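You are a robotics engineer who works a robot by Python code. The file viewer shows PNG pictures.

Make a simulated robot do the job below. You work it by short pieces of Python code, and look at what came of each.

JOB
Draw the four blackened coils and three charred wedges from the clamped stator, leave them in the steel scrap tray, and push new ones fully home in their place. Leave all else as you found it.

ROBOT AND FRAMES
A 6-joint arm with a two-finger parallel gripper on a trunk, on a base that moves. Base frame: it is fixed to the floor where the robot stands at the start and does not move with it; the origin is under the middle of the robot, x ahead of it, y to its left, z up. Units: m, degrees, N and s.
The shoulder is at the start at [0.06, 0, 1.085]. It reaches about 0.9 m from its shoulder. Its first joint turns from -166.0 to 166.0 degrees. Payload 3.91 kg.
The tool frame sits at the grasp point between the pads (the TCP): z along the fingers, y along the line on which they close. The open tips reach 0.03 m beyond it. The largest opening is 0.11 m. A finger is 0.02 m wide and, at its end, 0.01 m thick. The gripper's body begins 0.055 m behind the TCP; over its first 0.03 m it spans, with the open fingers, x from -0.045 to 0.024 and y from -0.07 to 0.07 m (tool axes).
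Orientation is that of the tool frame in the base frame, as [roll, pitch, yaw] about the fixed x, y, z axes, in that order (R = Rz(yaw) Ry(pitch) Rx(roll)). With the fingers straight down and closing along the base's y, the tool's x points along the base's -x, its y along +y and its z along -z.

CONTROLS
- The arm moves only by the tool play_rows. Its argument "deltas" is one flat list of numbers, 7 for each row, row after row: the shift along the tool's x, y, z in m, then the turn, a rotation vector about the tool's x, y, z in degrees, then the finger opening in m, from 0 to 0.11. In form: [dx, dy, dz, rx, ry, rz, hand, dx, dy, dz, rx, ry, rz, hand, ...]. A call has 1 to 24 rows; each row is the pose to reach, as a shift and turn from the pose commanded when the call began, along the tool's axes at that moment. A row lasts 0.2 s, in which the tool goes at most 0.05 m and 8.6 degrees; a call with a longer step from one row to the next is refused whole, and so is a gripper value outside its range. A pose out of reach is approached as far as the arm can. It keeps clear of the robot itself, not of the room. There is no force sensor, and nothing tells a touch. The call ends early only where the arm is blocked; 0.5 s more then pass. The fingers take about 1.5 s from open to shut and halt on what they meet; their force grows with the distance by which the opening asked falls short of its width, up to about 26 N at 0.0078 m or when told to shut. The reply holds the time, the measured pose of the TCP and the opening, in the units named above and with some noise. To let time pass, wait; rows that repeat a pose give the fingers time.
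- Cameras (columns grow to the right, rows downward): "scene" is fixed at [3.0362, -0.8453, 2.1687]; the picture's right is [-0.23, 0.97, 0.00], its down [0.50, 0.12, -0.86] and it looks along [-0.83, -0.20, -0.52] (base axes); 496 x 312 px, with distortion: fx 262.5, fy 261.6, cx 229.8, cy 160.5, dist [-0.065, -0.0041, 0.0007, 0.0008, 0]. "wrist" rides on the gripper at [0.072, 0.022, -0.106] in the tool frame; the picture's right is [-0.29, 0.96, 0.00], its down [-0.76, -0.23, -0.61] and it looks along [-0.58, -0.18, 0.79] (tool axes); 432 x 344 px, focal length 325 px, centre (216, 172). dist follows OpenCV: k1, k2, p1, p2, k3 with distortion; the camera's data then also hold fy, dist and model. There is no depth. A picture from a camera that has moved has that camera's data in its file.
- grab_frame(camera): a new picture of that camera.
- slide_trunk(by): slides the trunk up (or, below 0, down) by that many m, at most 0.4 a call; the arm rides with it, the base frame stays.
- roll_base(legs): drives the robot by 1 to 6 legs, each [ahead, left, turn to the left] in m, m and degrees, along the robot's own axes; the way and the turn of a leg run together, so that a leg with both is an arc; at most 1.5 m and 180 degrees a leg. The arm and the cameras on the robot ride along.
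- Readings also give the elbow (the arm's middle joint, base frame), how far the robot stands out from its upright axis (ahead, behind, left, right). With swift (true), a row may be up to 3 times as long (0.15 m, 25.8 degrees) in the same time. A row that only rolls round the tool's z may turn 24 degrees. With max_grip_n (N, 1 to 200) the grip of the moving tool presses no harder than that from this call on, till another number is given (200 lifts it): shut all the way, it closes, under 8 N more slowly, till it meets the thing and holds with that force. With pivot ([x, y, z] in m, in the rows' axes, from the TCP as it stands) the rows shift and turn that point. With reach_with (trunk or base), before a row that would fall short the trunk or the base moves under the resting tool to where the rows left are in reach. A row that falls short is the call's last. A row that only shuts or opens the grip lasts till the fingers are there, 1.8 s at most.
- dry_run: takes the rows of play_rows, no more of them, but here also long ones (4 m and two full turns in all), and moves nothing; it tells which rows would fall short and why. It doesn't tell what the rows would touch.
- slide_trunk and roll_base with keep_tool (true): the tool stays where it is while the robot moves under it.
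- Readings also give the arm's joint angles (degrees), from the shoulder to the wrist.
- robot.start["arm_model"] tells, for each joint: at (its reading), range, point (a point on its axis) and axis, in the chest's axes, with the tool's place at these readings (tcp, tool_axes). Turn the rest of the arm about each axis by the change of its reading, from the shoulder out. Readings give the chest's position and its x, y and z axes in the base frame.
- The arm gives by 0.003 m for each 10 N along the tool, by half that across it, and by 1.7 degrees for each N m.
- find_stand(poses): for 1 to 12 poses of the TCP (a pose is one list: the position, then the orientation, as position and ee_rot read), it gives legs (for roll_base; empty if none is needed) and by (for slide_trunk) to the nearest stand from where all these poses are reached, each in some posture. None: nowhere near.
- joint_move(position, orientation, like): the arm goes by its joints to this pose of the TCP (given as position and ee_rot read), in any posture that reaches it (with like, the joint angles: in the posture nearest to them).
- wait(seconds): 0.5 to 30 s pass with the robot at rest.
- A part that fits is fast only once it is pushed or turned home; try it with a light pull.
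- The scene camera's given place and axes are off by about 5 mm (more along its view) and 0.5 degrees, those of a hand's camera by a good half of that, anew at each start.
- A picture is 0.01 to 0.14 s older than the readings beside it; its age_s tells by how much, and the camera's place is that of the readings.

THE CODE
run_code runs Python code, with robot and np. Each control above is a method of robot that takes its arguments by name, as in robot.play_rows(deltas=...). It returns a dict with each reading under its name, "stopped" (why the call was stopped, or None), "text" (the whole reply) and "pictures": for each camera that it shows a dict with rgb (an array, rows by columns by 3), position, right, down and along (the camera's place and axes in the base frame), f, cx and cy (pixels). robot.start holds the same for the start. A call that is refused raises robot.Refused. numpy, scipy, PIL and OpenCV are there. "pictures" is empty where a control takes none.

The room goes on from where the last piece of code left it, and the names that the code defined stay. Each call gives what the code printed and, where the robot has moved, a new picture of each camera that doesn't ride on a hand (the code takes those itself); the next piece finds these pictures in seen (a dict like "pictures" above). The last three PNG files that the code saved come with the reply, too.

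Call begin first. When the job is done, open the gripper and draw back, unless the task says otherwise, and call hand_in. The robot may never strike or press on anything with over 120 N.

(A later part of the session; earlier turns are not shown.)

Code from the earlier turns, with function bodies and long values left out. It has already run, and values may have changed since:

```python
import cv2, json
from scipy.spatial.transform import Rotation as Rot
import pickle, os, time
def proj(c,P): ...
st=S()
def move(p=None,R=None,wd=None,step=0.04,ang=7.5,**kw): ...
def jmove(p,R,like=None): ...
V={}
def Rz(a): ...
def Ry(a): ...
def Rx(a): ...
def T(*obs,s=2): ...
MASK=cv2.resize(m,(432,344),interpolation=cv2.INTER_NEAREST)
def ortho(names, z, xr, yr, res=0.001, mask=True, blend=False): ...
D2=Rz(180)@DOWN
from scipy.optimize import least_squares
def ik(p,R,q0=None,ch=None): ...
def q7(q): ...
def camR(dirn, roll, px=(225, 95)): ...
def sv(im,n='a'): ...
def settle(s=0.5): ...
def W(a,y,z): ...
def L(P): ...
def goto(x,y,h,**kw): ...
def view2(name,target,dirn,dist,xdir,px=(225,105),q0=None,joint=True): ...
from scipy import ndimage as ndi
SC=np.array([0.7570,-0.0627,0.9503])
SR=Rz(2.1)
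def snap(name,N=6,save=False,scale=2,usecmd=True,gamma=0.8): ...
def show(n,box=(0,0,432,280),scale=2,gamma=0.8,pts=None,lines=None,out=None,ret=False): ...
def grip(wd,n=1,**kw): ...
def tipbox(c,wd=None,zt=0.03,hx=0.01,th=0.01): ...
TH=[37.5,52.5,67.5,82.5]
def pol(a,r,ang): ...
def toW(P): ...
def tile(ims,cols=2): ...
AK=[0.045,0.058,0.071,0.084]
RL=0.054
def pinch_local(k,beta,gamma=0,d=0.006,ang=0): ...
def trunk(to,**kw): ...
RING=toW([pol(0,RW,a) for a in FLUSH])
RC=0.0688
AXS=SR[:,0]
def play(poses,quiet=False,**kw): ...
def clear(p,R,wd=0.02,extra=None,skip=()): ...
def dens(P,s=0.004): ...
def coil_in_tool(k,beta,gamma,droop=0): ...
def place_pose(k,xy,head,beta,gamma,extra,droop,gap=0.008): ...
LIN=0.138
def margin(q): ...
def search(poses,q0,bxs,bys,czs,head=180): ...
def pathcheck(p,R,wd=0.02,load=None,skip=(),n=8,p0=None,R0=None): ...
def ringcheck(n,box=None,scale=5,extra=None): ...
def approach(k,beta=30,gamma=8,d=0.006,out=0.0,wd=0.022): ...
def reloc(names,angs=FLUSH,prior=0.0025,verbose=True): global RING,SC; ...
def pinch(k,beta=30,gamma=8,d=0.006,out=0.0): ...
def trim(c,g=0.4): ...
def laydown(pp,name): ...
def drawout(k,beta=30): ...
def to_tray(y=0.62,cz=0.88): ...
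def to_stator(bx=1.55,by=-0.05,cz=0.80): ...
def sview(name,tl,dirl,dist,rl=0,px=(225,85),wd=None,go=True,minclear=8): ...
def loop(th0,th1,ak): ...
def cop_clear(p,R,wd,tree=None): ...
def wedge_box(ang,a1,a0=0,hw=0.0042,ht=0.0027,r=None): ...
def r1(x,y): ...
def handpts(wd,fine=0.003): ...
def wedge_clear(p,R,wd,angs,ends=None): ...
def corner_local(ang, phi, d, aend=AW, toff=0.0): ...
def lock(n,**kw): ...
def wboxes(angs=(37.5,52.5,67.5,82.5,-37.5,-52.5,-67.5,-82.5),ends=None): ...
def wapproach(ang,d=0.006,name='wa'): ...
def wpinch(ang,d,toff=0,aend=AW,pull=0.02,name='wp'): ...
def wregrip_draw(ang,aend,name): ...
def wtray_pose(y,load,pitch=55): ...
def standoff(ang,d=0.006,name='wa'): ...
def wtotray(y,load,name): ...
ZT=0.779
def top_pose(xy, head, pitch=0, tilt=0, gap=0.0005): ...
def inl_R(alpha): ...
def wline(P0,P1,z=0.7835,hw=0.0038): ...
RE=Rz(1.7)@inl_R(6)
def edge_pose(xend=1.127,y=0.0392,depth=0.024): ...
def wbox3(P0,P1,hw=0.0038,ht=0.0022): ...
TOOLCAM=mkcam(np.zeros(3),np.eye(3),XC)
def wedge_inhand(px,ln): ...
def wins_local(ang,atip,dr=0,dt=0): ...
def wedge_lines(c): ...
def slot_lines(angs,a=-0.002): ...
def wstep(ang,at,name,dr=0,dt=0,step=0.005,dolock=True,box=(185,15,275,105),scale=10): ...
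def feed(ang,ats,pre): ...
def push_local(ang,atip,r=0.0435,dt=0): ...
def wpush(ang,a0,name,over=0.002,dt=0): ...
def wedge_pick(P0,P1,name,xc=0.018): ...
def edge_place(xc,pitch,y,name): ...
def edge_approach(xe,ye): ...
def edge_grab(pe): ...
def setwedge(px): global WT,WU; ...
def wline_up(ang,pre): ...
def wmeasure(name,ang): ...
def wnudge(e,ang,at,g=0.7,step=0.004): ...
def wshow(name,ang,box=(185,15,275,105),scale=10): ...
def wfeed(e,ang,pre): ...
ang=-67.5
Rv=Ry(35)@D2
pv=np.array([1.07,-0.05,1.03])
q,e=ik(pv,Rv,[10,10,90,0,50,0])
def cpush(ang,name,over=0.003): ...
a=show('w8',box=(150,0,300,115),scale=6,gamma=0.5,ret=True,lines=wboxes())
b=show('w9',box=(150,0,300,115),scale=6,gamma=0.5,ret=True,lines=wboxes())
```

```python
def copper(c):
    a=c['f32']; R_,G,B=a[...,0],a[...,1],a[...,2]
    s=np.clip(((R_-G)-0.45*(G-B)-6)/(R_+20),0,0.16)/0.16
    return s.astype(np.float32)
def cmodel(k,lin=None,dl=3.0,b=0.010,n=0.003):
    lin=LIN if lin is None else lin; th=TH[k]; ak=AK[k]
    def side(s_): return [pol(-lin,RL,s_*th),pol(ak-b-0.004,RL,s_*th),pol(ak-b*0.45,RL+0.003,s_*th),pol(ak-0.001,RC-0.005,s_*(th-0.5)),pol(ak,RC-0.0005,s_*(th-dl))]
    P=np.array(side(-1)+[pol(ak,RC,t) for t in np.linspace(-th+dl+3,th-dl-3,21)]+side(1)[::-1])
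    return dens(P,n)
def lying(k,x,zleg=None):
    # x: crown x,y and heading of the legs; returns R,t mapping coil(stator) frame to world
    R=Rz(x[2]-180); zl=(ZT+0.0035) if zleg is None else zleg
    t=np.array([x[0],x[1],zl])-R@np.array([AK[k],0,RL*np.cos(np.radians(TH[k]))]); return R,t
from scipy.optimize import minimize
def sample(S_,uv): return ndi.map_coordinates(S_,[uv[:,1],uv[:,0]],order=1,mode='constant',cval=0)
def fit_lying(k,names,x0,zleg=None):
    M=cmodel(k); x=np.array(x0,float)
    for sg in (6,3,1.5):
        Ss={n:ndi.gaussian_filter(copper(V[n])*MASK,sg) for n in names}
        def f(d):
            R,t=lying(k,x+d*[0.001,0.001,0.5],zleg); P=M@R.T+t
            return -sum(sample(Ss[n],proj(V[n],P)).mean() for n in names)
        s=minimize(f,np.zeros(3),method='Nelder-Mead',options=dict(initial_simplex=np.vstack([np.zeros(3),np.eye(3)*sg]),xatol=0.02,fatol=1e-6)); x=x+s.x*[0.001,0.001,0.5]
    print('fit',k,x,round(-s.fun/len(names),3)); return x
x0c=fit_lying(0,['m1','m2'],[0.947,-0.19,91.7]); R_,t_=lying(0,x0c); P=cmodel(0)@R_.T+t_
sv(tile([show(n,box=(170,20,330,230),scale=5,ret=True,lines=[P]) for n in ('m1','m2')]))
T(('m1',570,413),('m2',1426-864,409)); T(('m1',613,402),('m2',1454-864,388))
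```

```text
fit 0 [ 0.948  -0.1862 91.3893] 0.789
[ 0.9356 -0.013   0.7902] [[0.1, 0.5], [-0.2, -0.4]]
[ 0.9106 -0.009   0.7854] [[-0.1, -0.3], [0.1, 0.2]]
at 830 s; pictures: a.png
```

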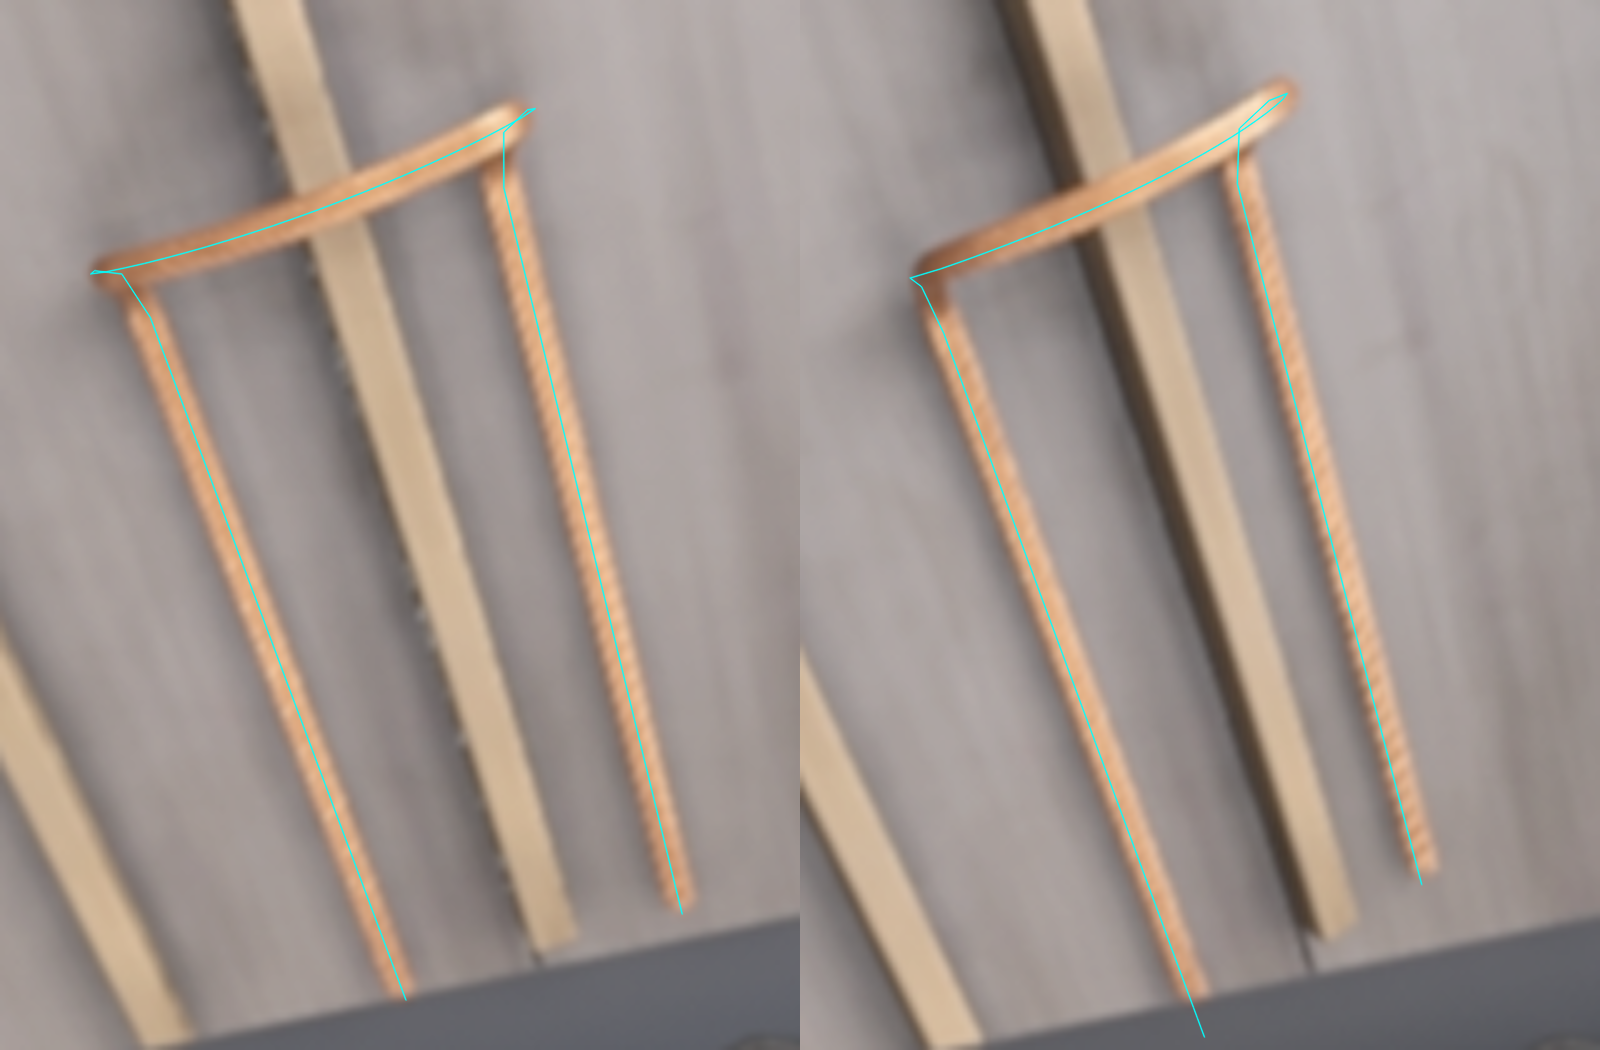

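```python
LIN=0.135; ZB=0.791
def ins_pinch(k,x,zleg,beta=30,gamma=20,d=0.010,ang=0):
    R_,t_=lying(k,x,zleg); p,R=pinch_local(k,beta,gamma,d,ang); return R_@p+t_,R_@R
pp,Rw=ins_pinch(0,[1.055,-0.16,181.7],ZB+0.0035); print(pp,clear(pp,Rw,0.014))
p,R=pinch_local(0,30,20,0.010)
poses=[(pp,Rw),(pp+[0.03,0,0.02],Rw),(pp+[0.02,0.03,0.15],Rw),(toW(p+[0.24,0,0]),SR@R),(toW(p+[0.1,0,0]),SR@R),(toW(p),SR@R)]
o=search(poses,[10,10,110,60,40,30],(1.56,1.61),(-0.30,-0.2,-0.1),(0.72,0.8,0.88))
```

```text
[ 1.0711 -0.1527  0.8299] [(19, 'fing', 'table'), (36, 'body', 'table'), (63, 'back', 'table'), (110, 'cam', 'table')]
(np.float64(17.9), 1.61, -0.1, 0.88, [array([  4.,  28., 116., 130.,  33., -48.]), array([  4.,  21., 121., 127.,  32., -45.]), array([ 10.,   6., 109.,  76.,  31.,   9.]), array([21., 11., 95., 65., 44., 18.]), array([15., 31., 69., 58., 42., 30.]), array([12., 47., 42., 48., 46., 44.])])
(np.float64(16.1), 1.56, -0.3, 0.88, [array([ 40.,  31., 111.,  91.,  53., -34.]), array([ 43.,  25., 114.,  87.,  55., -31.]), array([ 45.,  14., 100.,  70.,  62.,  -3.]), array([49., 22., 80., 64., 70.,  7.]), array([37., 38., 58., 61., 63., 20.]), array([31., 53., 31., 55., 64., 34.])])
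(np.float64(16.1), 1.56, -0.2, 0.88, [array([ 24.,  25., 121., 108.,  44., -41.]), array([ 27.,  19., 125., 103.,  45., -37.]), array([ 31.,   4., 111.,  73.,  50.,   1.]), array([39., 12., 93., 66., 60.,  9.]), array([28., 29., 71., 62., 53., 20.]), array([23., 44., 48., 55., 53., 33.])])
(np.float64(15.9), 1.61, -0.2, 0.88, [array([ 21.,  30., 112., 108.,  41., -37.]), array([ 23.,  24., 117., 104.,  42., -34.]), array([ 27.,  11., 104.,  74.,  46.,   3.]), array([35., 18., 86., 65., 57., 12.]), array([25., 36., 60., 59., 52., 26.]), array([21., 53., 31., 50., 56., 41.])])
at 830 s; pictures: none, as the robot has not moved
```

```python
def top_pinch(k,x,zleg=None,flip=False,d=0.009):
    # vertical hand on the crown, closing along the legs; camera on the coil's left (right if flip)
    R_,t_=lying(k,x,zleg); xt=np.array([0,1. if flip else -1.,0]); zt=np.array([0,0,-1.]); R=np.stack([xt,np.cross(zt,xt),zt],1)
    p=np.array([AK[k],0,RC])-zt*(0.03-d); return R_@p+t_,R_@R,(cmodel(k)-p)@R
p1,R1,load=top_pinch(0,x0c,flip=True); print(R1[:,0],np.round(ik(p1,R1)[0]),clear(p1,R1,0.02))
p2,R2,_=top_pinch(0,[1.055,-0.16,181.7],ZB+0.0035,flip=True); print(R2[:,0],np.round(ik(p2,R2,[0,20,100,0,50,-80])[0]),clear(p2,R2,0.02,load))
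move(p1+[0,0,0.10],R1,wd=0.022,quiet=True); settle(); trim(snap('tmp',N=1),0.6); move(p1+[0,0,0.025],R1,step=0.02); settle(); c=snap('tp0'); trim(c,0.5)
x0c=fit_lying(0,['tp0'],x0c); R_,t_=lying(0,x0c)
show('tp0',box=(60,0,400,240),scale=3,lines=[cmodel(0)@R_.T+t_]+tipbox(c),out='a')
```

```text
[0.9997 0.0242 0.    ] [-4. 43. 79. -0. 58.  2.] [(19, 'fing', 'table'), (50, 'back', 'head'), (55, 'body', 'head'), (100, 'fing', 'head')]
[-0.0297  0.9996  0.    ] [ -1.  28. 101.  -0.  51. -91.] [(14, 'load', 'table'), (31, 'fing', 'table'), (101, 'load', 'head'), (116, 'body', 'table')]
t 835.4 p [0.9482, -0.1857, 0.8527] e [179.9, 0.0, 1.4] w 0.0218 j [-2.3, 40.0, 0.0, 79.0, 0.8, 60.9, 0.2] stop None
fit 0 [ 0.9481 -0.1866 91.5806] 0.555
at 836 s; pictures: scene, a.png
```

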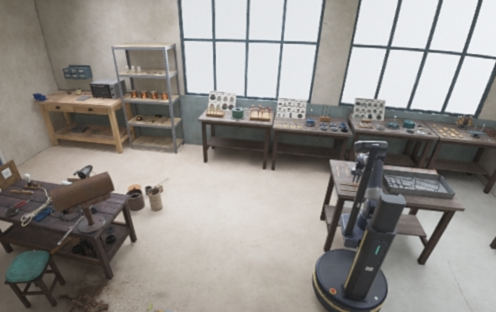

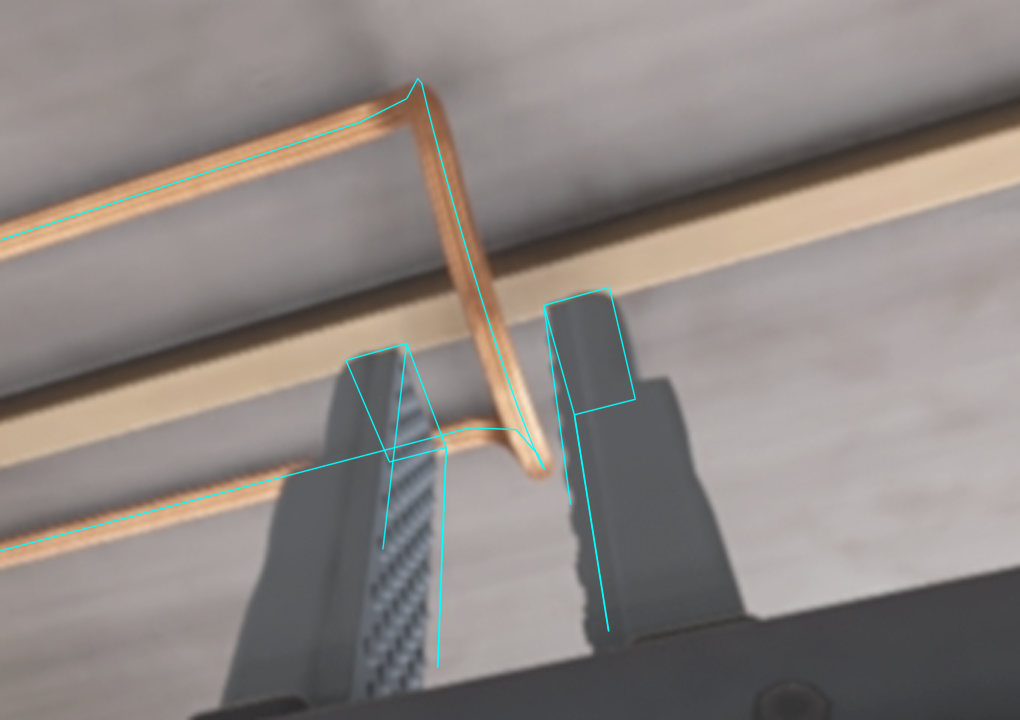

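```python
def show_load(n,load,**kw):
    c=V[n]; return show(n,lines=[load@c['R'].T+c['P']],ret=True,**kw)
p1,R1,load=top_pinch(0,x0c,flip=True)
move(p1,R1,step=0.006,quiet=True); grip(0.0); r=settle(); print(r['width'])
move(p1+[0,0,0.05],step=0.008,quiet=True); r=settle(); print(r['width']); snap('tp1')
move(np.r_[p2[:2],st.p[2]],step=0.015,quiet=True); print(pathcheck(st.p,R2,load=load)); move(st.p,R2,ang=4,quiet=True); r=settle(); print(r['width']); snap('tp2'); trim(V['tp2'],0.6)
sv(tile([show_load(n,load) for n in ('tp1','tp2')]))
```

```text
0.0052
0.0052
(53, 'load', 'table')
0.0053
at 848 s; pictures: scene, a.png
```

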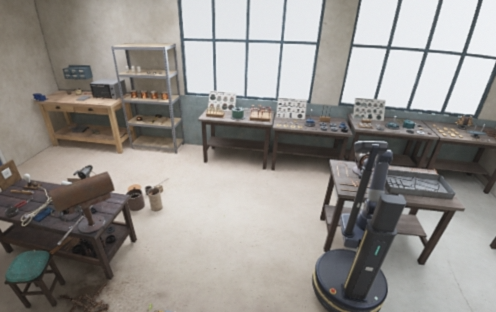

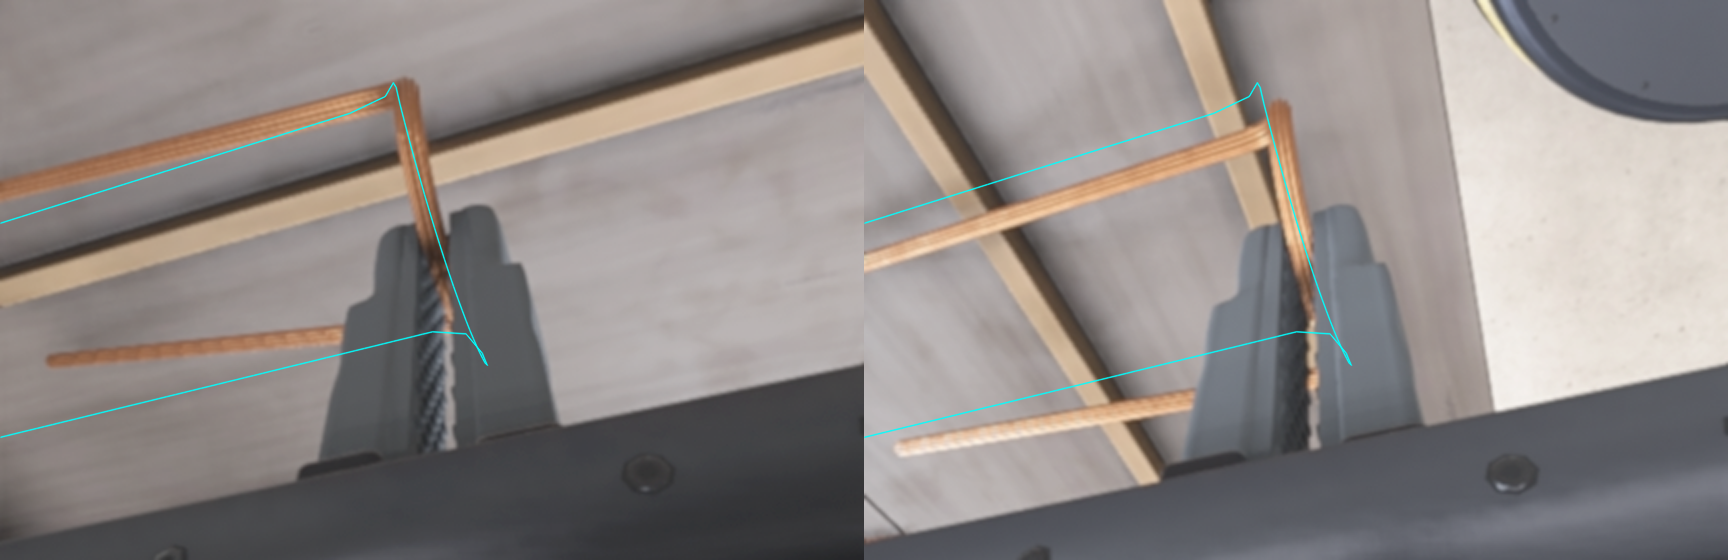

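```python
def toolmask(wd):
    m=MASK.copy()*0+1
    body=np.array([[0,259],[432,181],[432,344],[0,344]]); cv2.fillPoly(m,[body],0)
    for s_ in (1,-1):
        for (z0,z1,t) in ((0.002,0.03,0.0112),(-0.04,0.002,0.0155)):
            P=np.array([[x,s_*y,z] for x in (-0.0105,0.0105) for y in (wd/2-0.0005,wd/2+t) for z in (z0,z1+0.0005)])
            cv2.fillConvexPoly(m,cv2.convexHull(np.round(proj(TOOLCAM,P)).astype(np.int32)),0)
    return m
def inhand_fit(n,k,R0,t0,starts=((0,0,0),),sig=(5,2.5,1.2),prior_t=0.002,score=None,verbose=True):
    # coil->tool: R0,t0; rotation about the crown (coil axes), small shift prior
    c=V[n]; M=cmodel(k); g=np.array([AK[k],0,RC]); mk=toolmask(c['width']); S0=(copper(c) if score is None else score)*mk; best=None
    def pose(x):
        Rr=Rot.from_rotvec(np.radians(x[:3])).as_matrix(); return R0@Rr,t0+R0@(g-Rr@g+x[3:]*0.001)
    for s0 in starts:
        x=np.r_[s0,0,0,0].astype(float)
        for sg in sig:
            S_=ndi.gaussian_filter(S0,sg)*sg; 
            def f(x):
                R,t=pose(x); uv=proj(TOOLCAM,M@R.T+t); return -sample(S_,uv).mean()+0.01*np.sum((x[3:]*0.001/prior_t)**2)
            s=minimize(f,x,method='Powell',options=dict(xtol=0.01,ftol=1e-5)); x=s.x
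        if best is None or s.fun<best[0]: best=(s.fun,x)
    if verbose: print('inhand',np.round(best[1],1),round(-best[0],3))
    return pose(best[1])
def pinch_Rt(p,R): return R.T,-R.T@p
xt=np.array([0,1.,0]); zt=np.array([0,0,-1.]); Rl=np.stack([xt,np.cross(zt,xt),zt],1); pl=np.array([AK[0],0,RC])-zt*0.021
R0,t0=pinch_Rt(pl,Rl)
ims=[]
for n in ('tp1','tp2'):
    Rh,th=inhand_fit(n,0,R0,t0,starts=[(a,-16,b) for a in (-15,0,15) for b in (-5,5)]); ld=cmodel(0)@Rh.T+th; ims.append(show_load(n,ld))
    Pw=ld@V[n]['R'].T+V[n]['P']; print(Pw[[0,55,len(Pw)//2,-56,-1]])
sv(tile(ims))
```

```text
inhand [ -7.2 -18.7   0.9  -0.2   2.   -1.1] 0.858
[[ 0.9027 -0.0253  0.7781]
 [ 0.9137 -0.1822  0.8314]
 [ 0.95   -0.186   0.8562]
 [ 0.9789 -0.1804  0.8233]
 [ 0.9679 -0.0235  0.77  ]]
inhand [-22.7 -11.    1.7  -0.2   1.   -0.4] 0.632
[[ 0.8836 -0.2164  0.8151]
 [ 1.0463 -0.2001  0.8441]
 [ 1.054  -0.1587  0.8573]
 [ 1.0447 -0.1395  0.8186]
 [ 0.8821 -0.1558  0.7897]]
at 848 s; pictures: a.png
```

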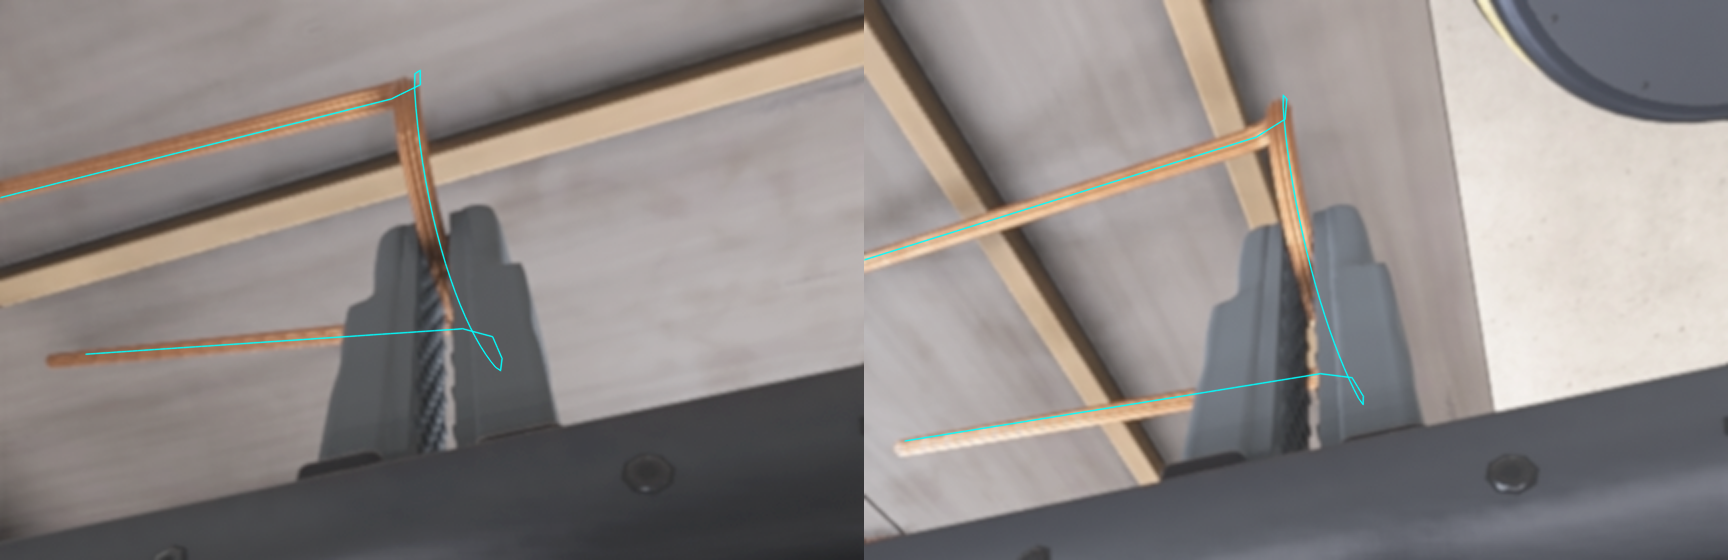

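```python
move(p2+[0,0,0.002],R2,step=0.005); settle(); snap('tp3'); grip(0.022); settle(); move(p2+[0,0,0.06],step=0.015,quiet=True); grip(0.11)
def batten_look(k,x0,name):
    view2(name,[0.99,-0.16,0.80],[-0.35,0,-1],0.33,[1,0,0],px=(225,105),joint=False); trim(V[name],0.7)
    x=fit_lying(k,[name],x0,ZB+0.0035); R_,t_=lying(k,x,ZB+0.0035); show(name,scale=3,lines=[cmodel(k)@R_.T+t_],out='a'); return x
xb=batten_look(0,[1.055,-0.16,183],'b0')
```

```text
t 850.1 p [1.0568, -0.1616, 0.8483] e [-179.8, 0.0, 91.9] w 0.0053 j [0.9, 27.2, 0.0, 101.9, 0.8, 50.7, -93.5] stop None
t 857.8 p [1.0388, -0.1514, 0.9991] e [173.6, -5.6, 0.1] w 0.1096 j [5.4, 20.5, 0.0, 81.6, 6.4, 84.2, -6.5] stop None
fit 0 [  1.0569  -0.1707 182.2877] 0.856
at 858 s; pictures: scene, a.png
```

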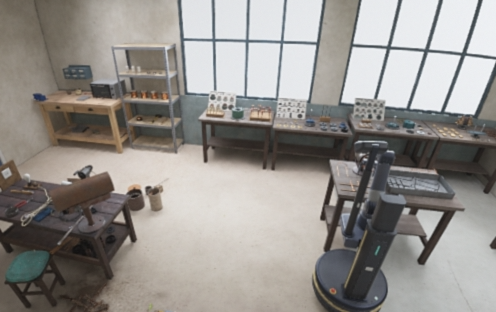

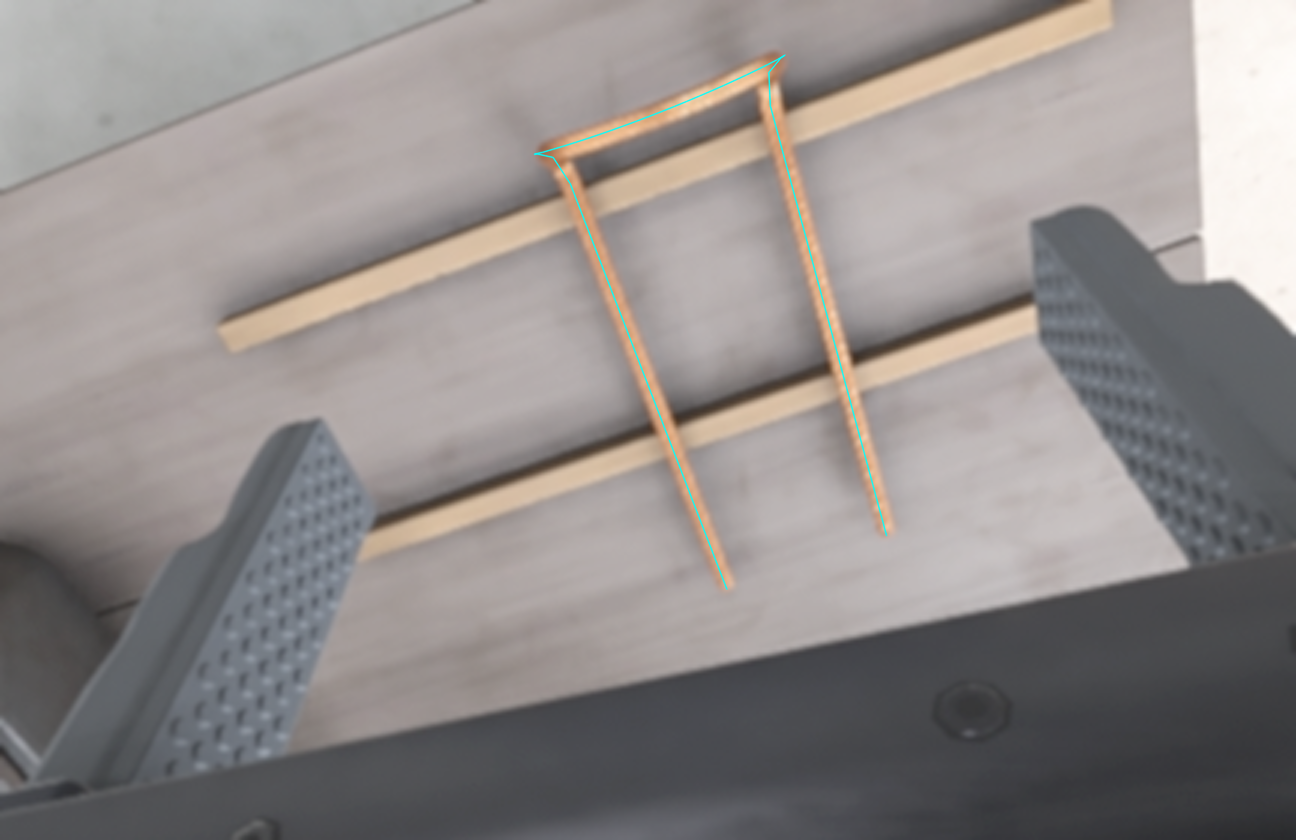

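```python
def ins_stand():
    p,R=pinch_local(0,30,20,0.010); Rw=SR@R
    move([1.0,st.p[1],1.0],Rz(-80)@Ry(0)@D2,quiet=True); move([1.02,-0.15,1.0],Rw,quiet=True)
    goto(1.58,-0.17,180); trunk(0.86,keep_tool=True)
def pinch_approach(k,xb,name,beta=30,gamma=20,d=0.010,ang=0):
    pp,Rw=ins_pinch(k,xb,ZB+0.0035,beta,gamma,d,ang); print(clear(pp,Rw,0.018))
    move(pp-Rw[:,2]*0.05+[0,0,0.04],Rw,wd=0.018,quiet=True); settle(); trim(snap('tmp',N=1),0.7)
    move(pp-Rw[:,2]*0.028,Rw,step=0.015); settle(); c=snap(name); trim(c,0.5)
    R_,t_=lying(k,xb,ZB+0.0035); show(name,scale=3,lines=[cmodel(k)@R_.T+t_]+tipbox(c),out='a'); return pp,Rw
ins_stand(); pp,Rw=pinch_approach(0,xb,'c0a')
```

```text
base [1.5785, -0.1658, 180.0] None
t 864.6 p [1.0997, -0.1607, 0.998] e [118.7, -9.9, -70.4] w 0.1096 j [20.2, 7.1, 0.0, 118.3, 87.9, 39.2, -11.1] stop None
chest [1.5804, -0.1762, 0.8626]
t 866.5 p [1.1008, -0.1599, 1.0005] e [118.7, -9.9, -70.4] w 0.1096 j [20.3, -1.6, 0.0, 109.3, 67.8, 43.1, 15.3] stop None
[(17, 'fing', 'table'), (37, 'body', 'table'), (63, 'back', 'table'), (111, 'cam', 'table')]
t 870.1 p [1.0961, -0.1525, 0.8416] e [118.2, -9.7, -70.3] w 0.018 j [21.1, 19.1, 0.0, 122.0, 105.9, 42.0, -35.4] stop None
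at 871 s; pictures: scene, a.png
```

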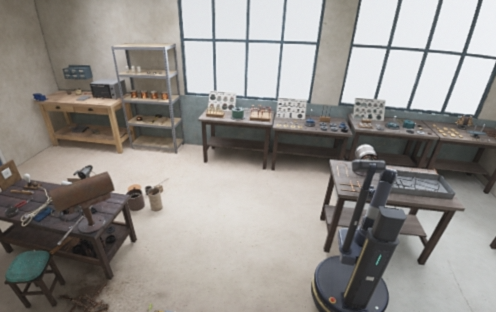

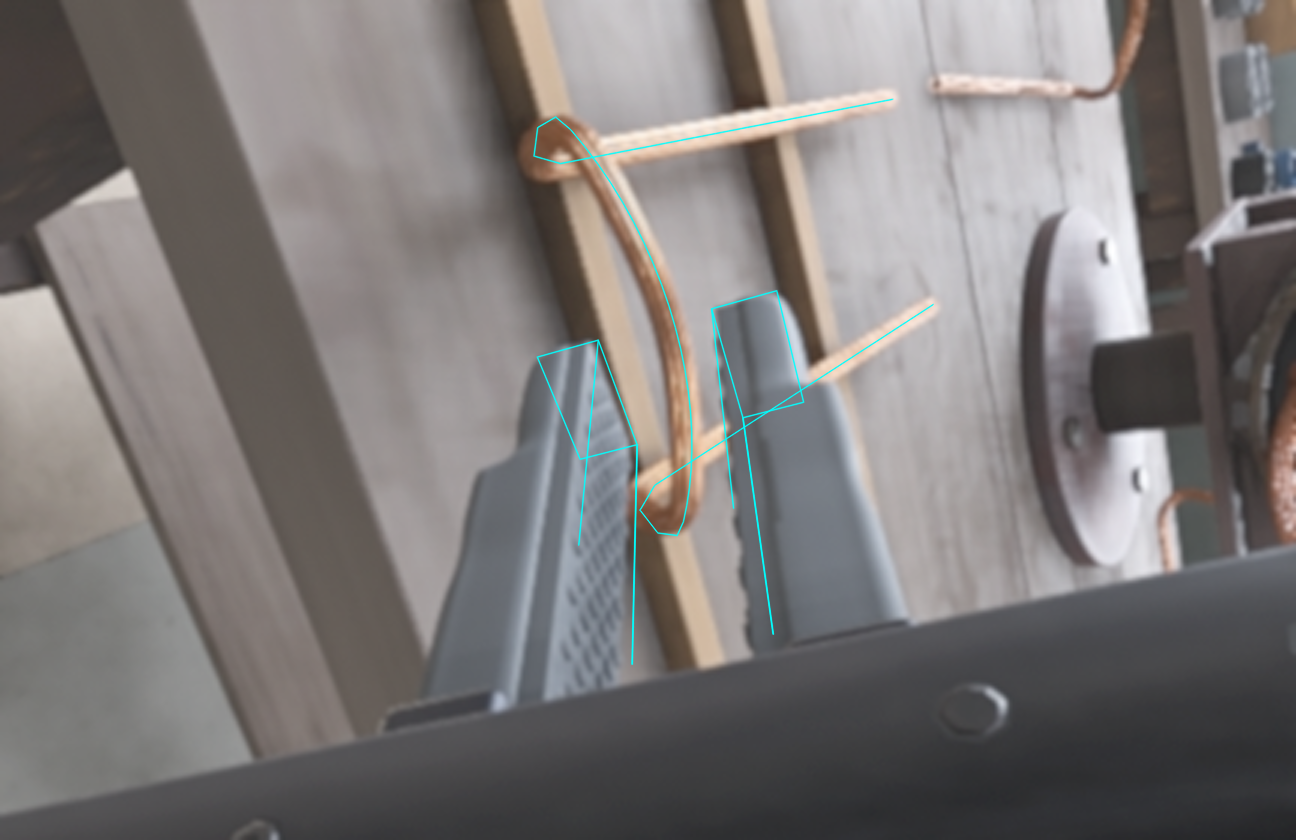

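```python
def pinch_lift(k,pp,Rw,name,beta=30,gamma=20,d=0.010,ang=0,dz=-0.0008):
    global R0,t0
    pp=pp+[0,0,dz]
    move(pp,Rw,step=0.006,quiet=True); settle(); grip(0.0); r=settle(); print('w',r['width']); snap(name+'0')
    move(pp+[0,0,0.01],step=0.002,quiet=True); move(pp+[0,0,0.04],step=0.005,quiet=True); r=settle(1.0); print('w',r['width']); snap(name+'1')
    R0,t0=pinch_Rt(*pinch_local(k,beta,gamma,d,ang)); ld=cmodel(k)@R0.T+t0
    sv(tile([show_load(name+i,ld,box=(80,0,380,220),scale=3) for i in '01']))
pinch_lift(0,pp,Rw,'c0b')
```

```text
w 0.0056
w 0.0056
at 878 s; pictures: scene, a.png
```

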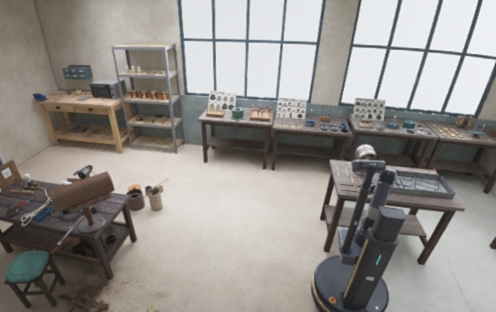

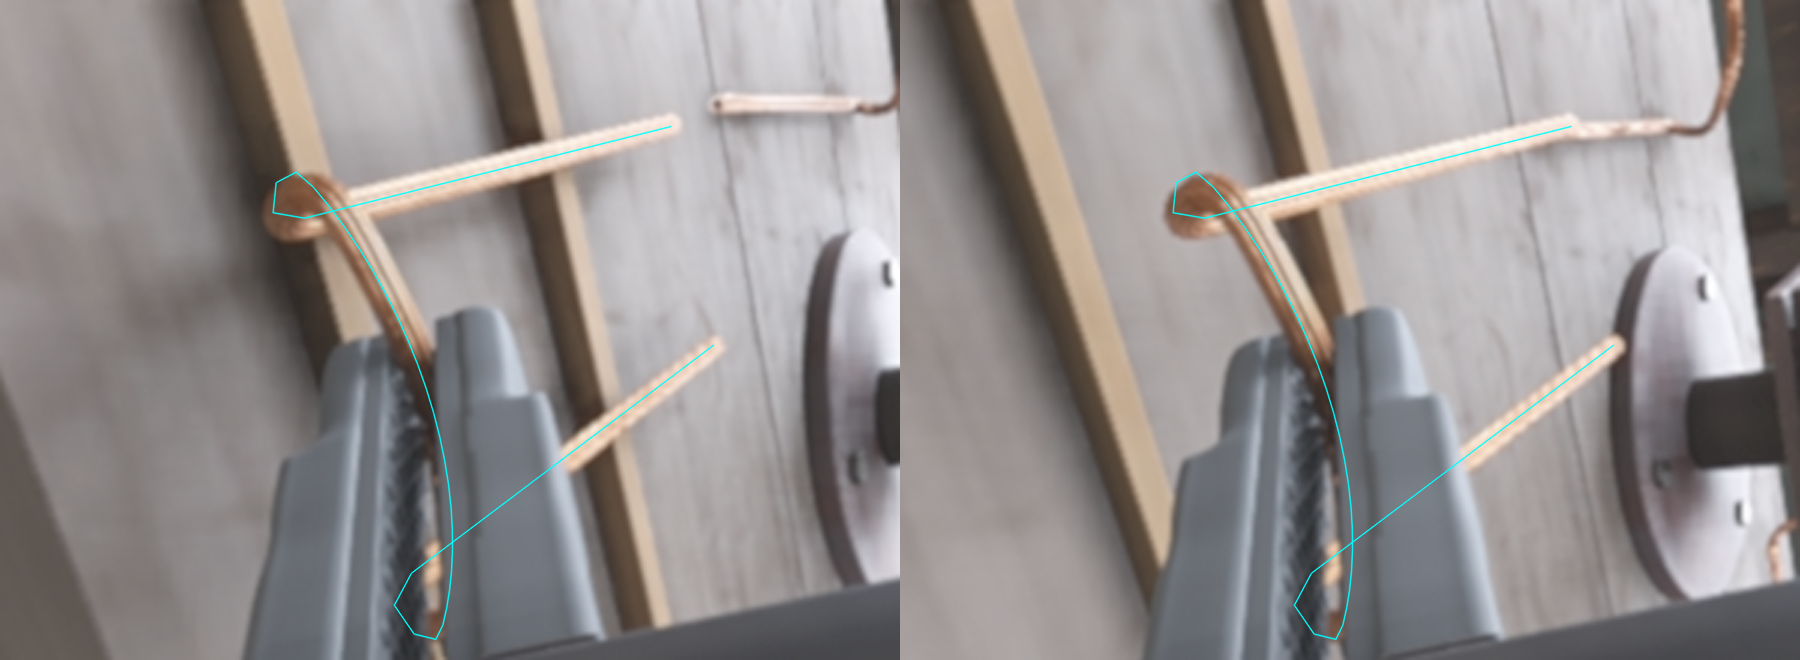

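```python
def legbox(k,s_,a0=-LIN,a1=None,ht=0.0025,hr=0.004):
    Rr=Rx(-s_*TH[k]); e=np.array([[a0,-ht,RL-hr],[a0,ht,RL-hr],[a0,ht,RL+hr],[a0,-ht,RL+hr],[a0,-ht,RL-hr]])@Rr.T
    return [e,np.array([pol(a0,RL,s_*TH[k]),pol(a0+0.08,RL,s_*TH[k])])]
SCk=SC.copy(); ims=[]
for k,nin,dd,nout in ((1,'g1_100',0.10,'g1_240'),(2,'g2_100',0.10,'g2_235'),(1,'g1_100',0.10,'g1_165')):
    reloc([nin]); c=V[nin]
    Rh=c['R'].T@SR; th=c['R'].T@(W(dd,0,0)-c['P']); print('crown in tool',Rh@[AK[k],0,RC]+th)
    c2=V[nout]
    for s_ in (-1,1):
        Ls_=[(l@Rh.T+th)@c2['R'].T+c2['P'] for l in legbox(k,s_)]; u,v=np.round(proj(c2,Ls_[1][0])[0]).astype(int)
        ims.append(show(nout,box=(u-25,v-15,u+15,v+15),scale=12,lines=Ls_,ret=True,gamma=0.6))
SC=SCk; c2=V['c0b1']
for s_ in (-1,1):
    Ls_=[(l@R0.T+t0)@c2['R'].T+c2['P'] for l in legbox(0,s_)]; u,v=np.round(proj(c2,Ls_[1][0])[0]).astype(int)
    ims.append(show('c0b1',box=(u-25,v-15,u+15,v+15),scale=12,lines=Ls_,ret=True,gamma=1.2))
sv(tile(ims,4))
```

```text
reloc n 7 shift mm [-1.4  0.3 -2.8] rms 0.667700304094942
crown in tool [-0.0015 -0.0015  0.0225]
reloc n 6 shift mm [-0.1  0.8 -0.8] rms 0.5128962237448805
crown in tool [ 0.001  -0.0026  0.0219]
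reloc n 7 shift mm [-1.4  0.3 -2.8] rms 0.6569920039694311
crown in tool [-0.0015 -0.0015  0.0225]
at 878 s; pictures: a.png
```

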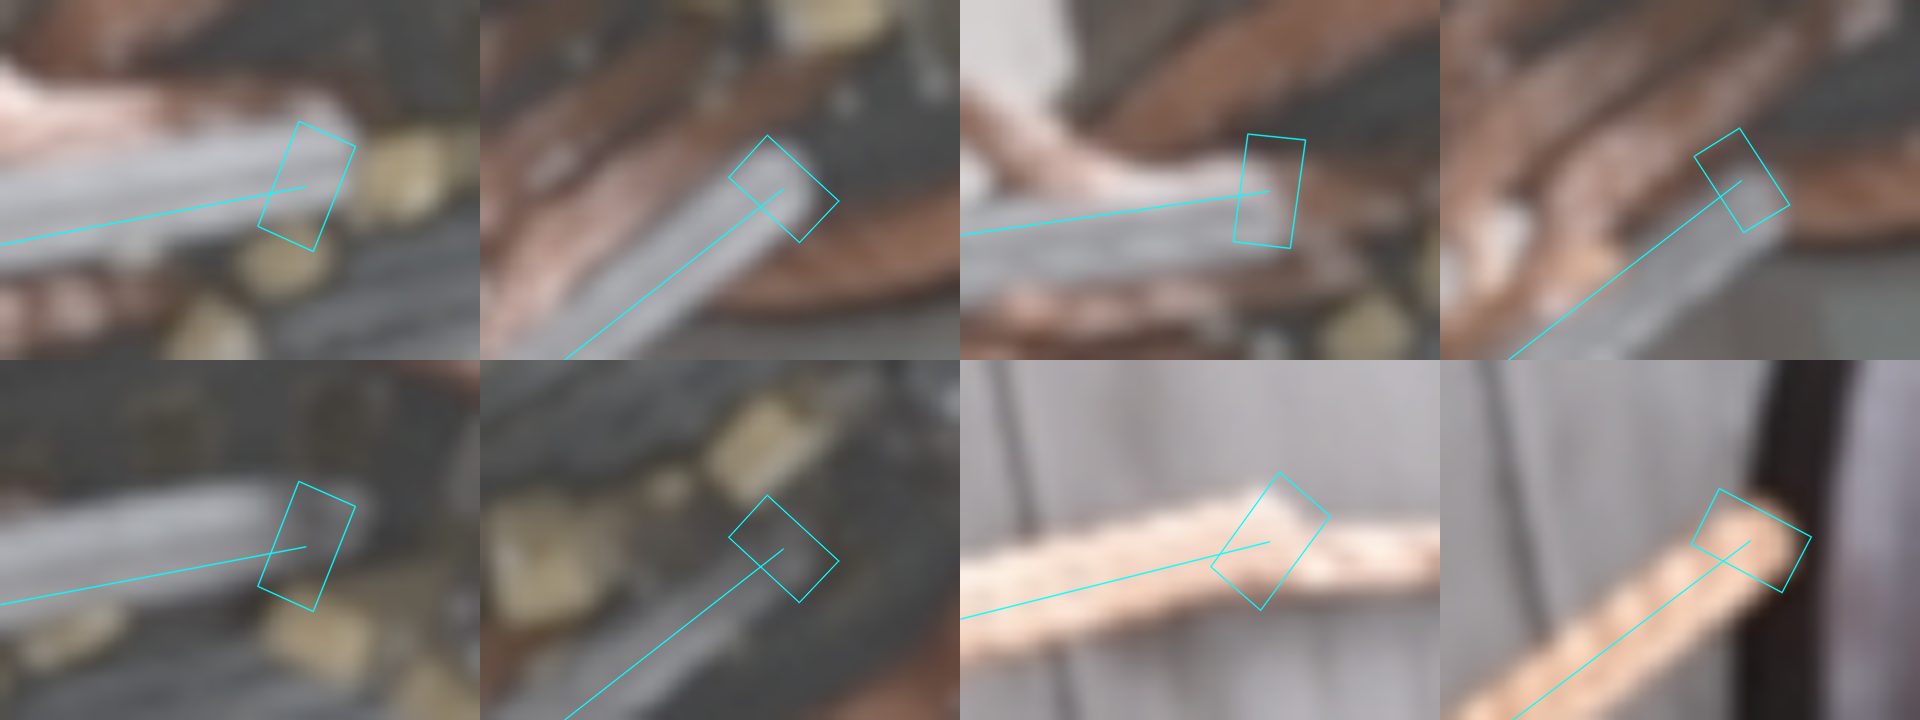

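```python
def smooth(p,R=None,vmax=0.015,amax=3.0,quiet=True):
    R=st.R if R is None else R; p=np.array(p,float); d=p-st.p; rv=Rot.from_matrix(st.R.T@R).as_rotvec()
    n=max(2,int(np.ceil(1.57*max(np.linalg.norm(d)/vmax,np.degrees(np.linalg.norm(rv))/amax)))); p0,R0_=st.p.copy(),st.R.copy()
    for j in range(0,1):
        if n<=24:
            ss=0.5-0.5*np.cos(np.pi*np.arange(1,n+1)/n)
            return play([(p0+d*s,R0_@Rot.from_rotvec(rv*s).as_matrix(),st.w) for s in ss],quiet=quiet)
        m=int(np.ceil(n/24))
        for i in range(1,m+1):
            r=smooth(p0+d*i/m,R0_@Rot.from_rotvec(rv*i/m).as_matrix(),vmax*1.01,amax*1.01,quiet)
            if st.bad: return r
        return r
def ctool(k,atip,Rh,th,pitch=0.0):
    # tool pose (stator frame) that puts the held coil's tips at atip
    tipm=np.array([-LIN,0,RL*np.cos(np.radians(TH[k]))]); Rc=Ry(-pitch); tc=tipm+[LIN+atip,0,0]-Rc@tipm
    R=Rc@Rh.T; return tc-R@th,R
def cmeasure(name,k,N=10):
    r=settle(); c=snap(name,N=N); reloc([name],verbose=False); E_=[]
    for s_ in (-1,1):
        t=L(c['P']+c['R']@(Rh@pol(-LIN,RL,s_*TH[k])+th)); E_.append(t-pol(0,RL,s_*TH[k]))
    E_=np.array(E_); Rc=SR.T@c['R']@Rh
    print(name,'tips(a,y,z)',np.round(E_*1e3,1).tolist(),'rot',np.round(np.degrees(Rot.from_matrix(Rc).as_rotvec()),1),'w',r['width']); return E_
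def cshow(name,k,scale=12,gamma=0.7):
    c=V[name]; ims=[]
    for ov in (0,1):
        for s_ in (-1,1):
            Ls_=[(l@Rh.T+th)@c['R'].T+c['P'] for l in legbox(k,s_)]; u,v=np.round(proj(c,Ls_[1][0])[0]).astype(int)
            ims.append(show(name,box=(u-30,max(0,v-20),u+30,v+20),scale=scale,lines=(Ls_+slot_lines([s_*TH[k]])) if ov else None,pts=RING if ov else None,ret=True,gamma=gamma))
    return tile(ims,2)
k=0; Rh,th=R0.copy(),t0.copy()
def to_standoff(k,name,at=0.035):
    p,R=ctool(k,0.13,Rh,th); P=toW(p); smooth([st.p[0]+0.01,st.p[1],P[2]],vmax=0.02); smooth(P,SR@R,vmax=0.02); settle(); trim(snap('tmp',N=1),0.7)
    p,R=ctool(k,0.09,Rh,th); smooth(toW(p),SR@R); E_=cmeasure(name+'0',k); sv(cshow(name+'0',k),'b')
    return E_
E_=to_standoff(0,'c0s'); show('c0s0',scale=3,pts=RING,out='a')
```

```text
c0s0 tips(a,y,z) [[92.9, -0.3, -0.0], [92.8, -0.3, 0.1]] rot [ 0.1 -0.   0. ] w 0.0056
at 886 s; pictures: scene, b.png, a.png
```

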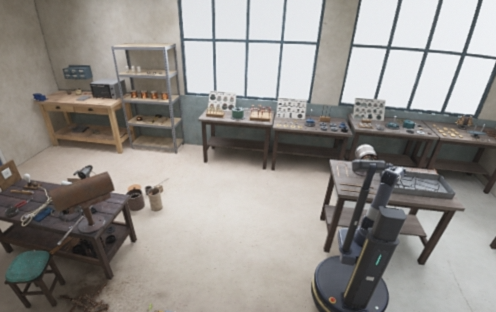

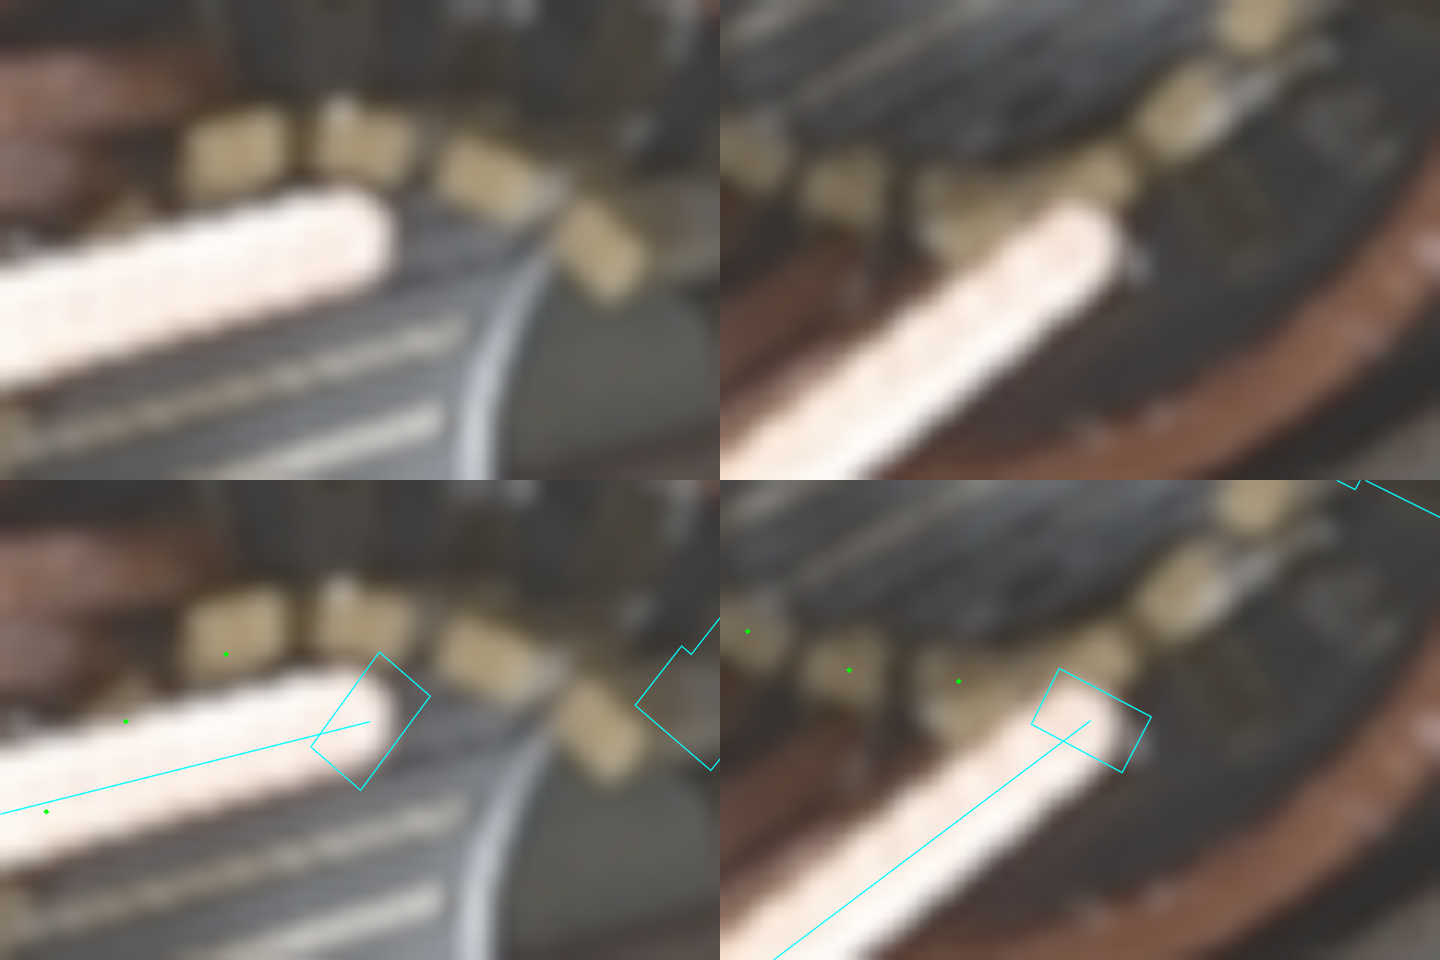

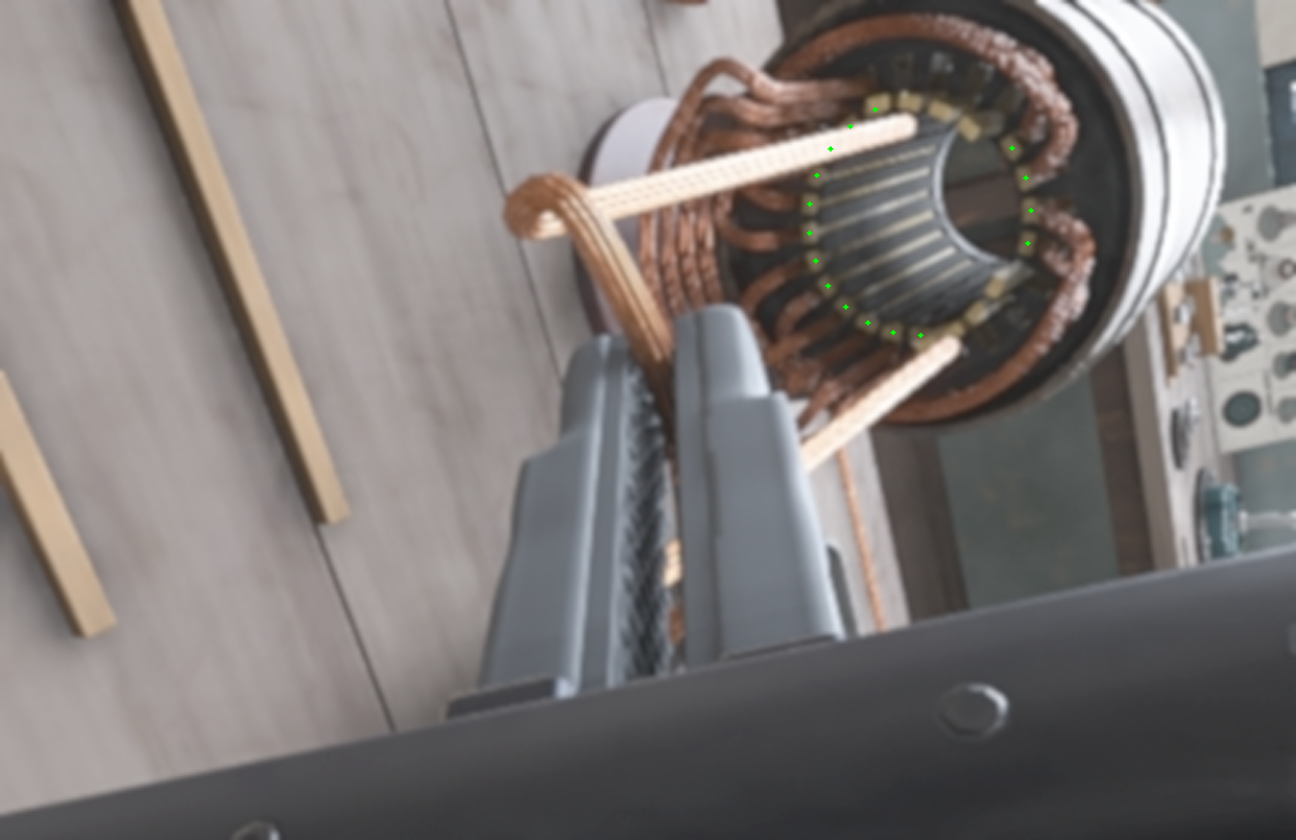

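```python
def tipfix(k,dn,df):
    # dn,df: pixel offsets of the near(-y) and far(+y) tip from the present model
    global Rh,th
    g=np.array([AK[k],0,RC]); T_=np.array([pol(-LIN,RL,s_*TH[k]) for s_ in (-1,1)]); tgt=proj(TOOLCAM,T_@Rh.T+th)+[dn,df]
    def pose(x):
        Rr=Rot.from_rotvec(np.radians(x)).as_matrix(); return Rh@Rr,th+Rh@(g-Rr@g)
    def f(x):
        R,t=pose(x); return np.r_[(proj(TOOLCAM,T_@R.T+t)-tgt).ravel()/0.5,x[0]/1.0]
    s=least_squares(f,np.zeros(3)); Rh,th=pose(s.x); print('tipfix rot',np.round(s.x,2),'res',np.round(s.fun[:4]*0.5,1))
def cnudge(E_,at,g=0.7,dy=0,dz=0,step=0.004):
    m=E_.mean(0); move(st.p+SR@np.array([at-m[0],-g*(m[1]-dy),-g*(m[2]-dz)]),step=step,quiet=True)
tipfix(0,(-1.0,-0.9),(-0.6,-0.1))
E_=cmeasure('c0s0',0)
for at in (0.05,0.030,0.016,0.005):
    cnudge(E_,at,dz=0.0004,step=0.006); E_=cmeasure('c0s1',0)
sv(cshow('c0s1',0))
```

```text
tipfix rot [ 0.04 -0.18  0.2 ] res [ 0.1  0.4 -0.1 -0.5]
c0s0 tips(a,y,z) [[92.2, -0.9, -0.8], [91.9, -0.9, -0.6]] rot [ 0.1 -0.2  0.2] w 0.0056
c0s1 tips(a,y,z) [[48.6, 0.2, 0.0], [48.3, 0.2, 0.1]] rot [ 0.1 -0.2  0.3] w 0.0056
c0s1 tips(a,y,z) [[32.0, -1.9, 1.5], [31.6, -1.9, 1.6]] rot [ 0.1 -0.2  0.4] w 0.0056
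c0s1 tips(a,y,z) [[15.4, 0.3, 0.2], [15.0, 0.3, 0.3]] rot [ 0.1 -0.2  0.3] w 0.0056
c0s1 tips(a,y,z) [[4.8, -0.2, -0.2], [4.5, -0.2, -0.1]] rot [ 0.1 -0.3  0.3] w 0.0056
at 894 s; pictures: scene, a.png
```

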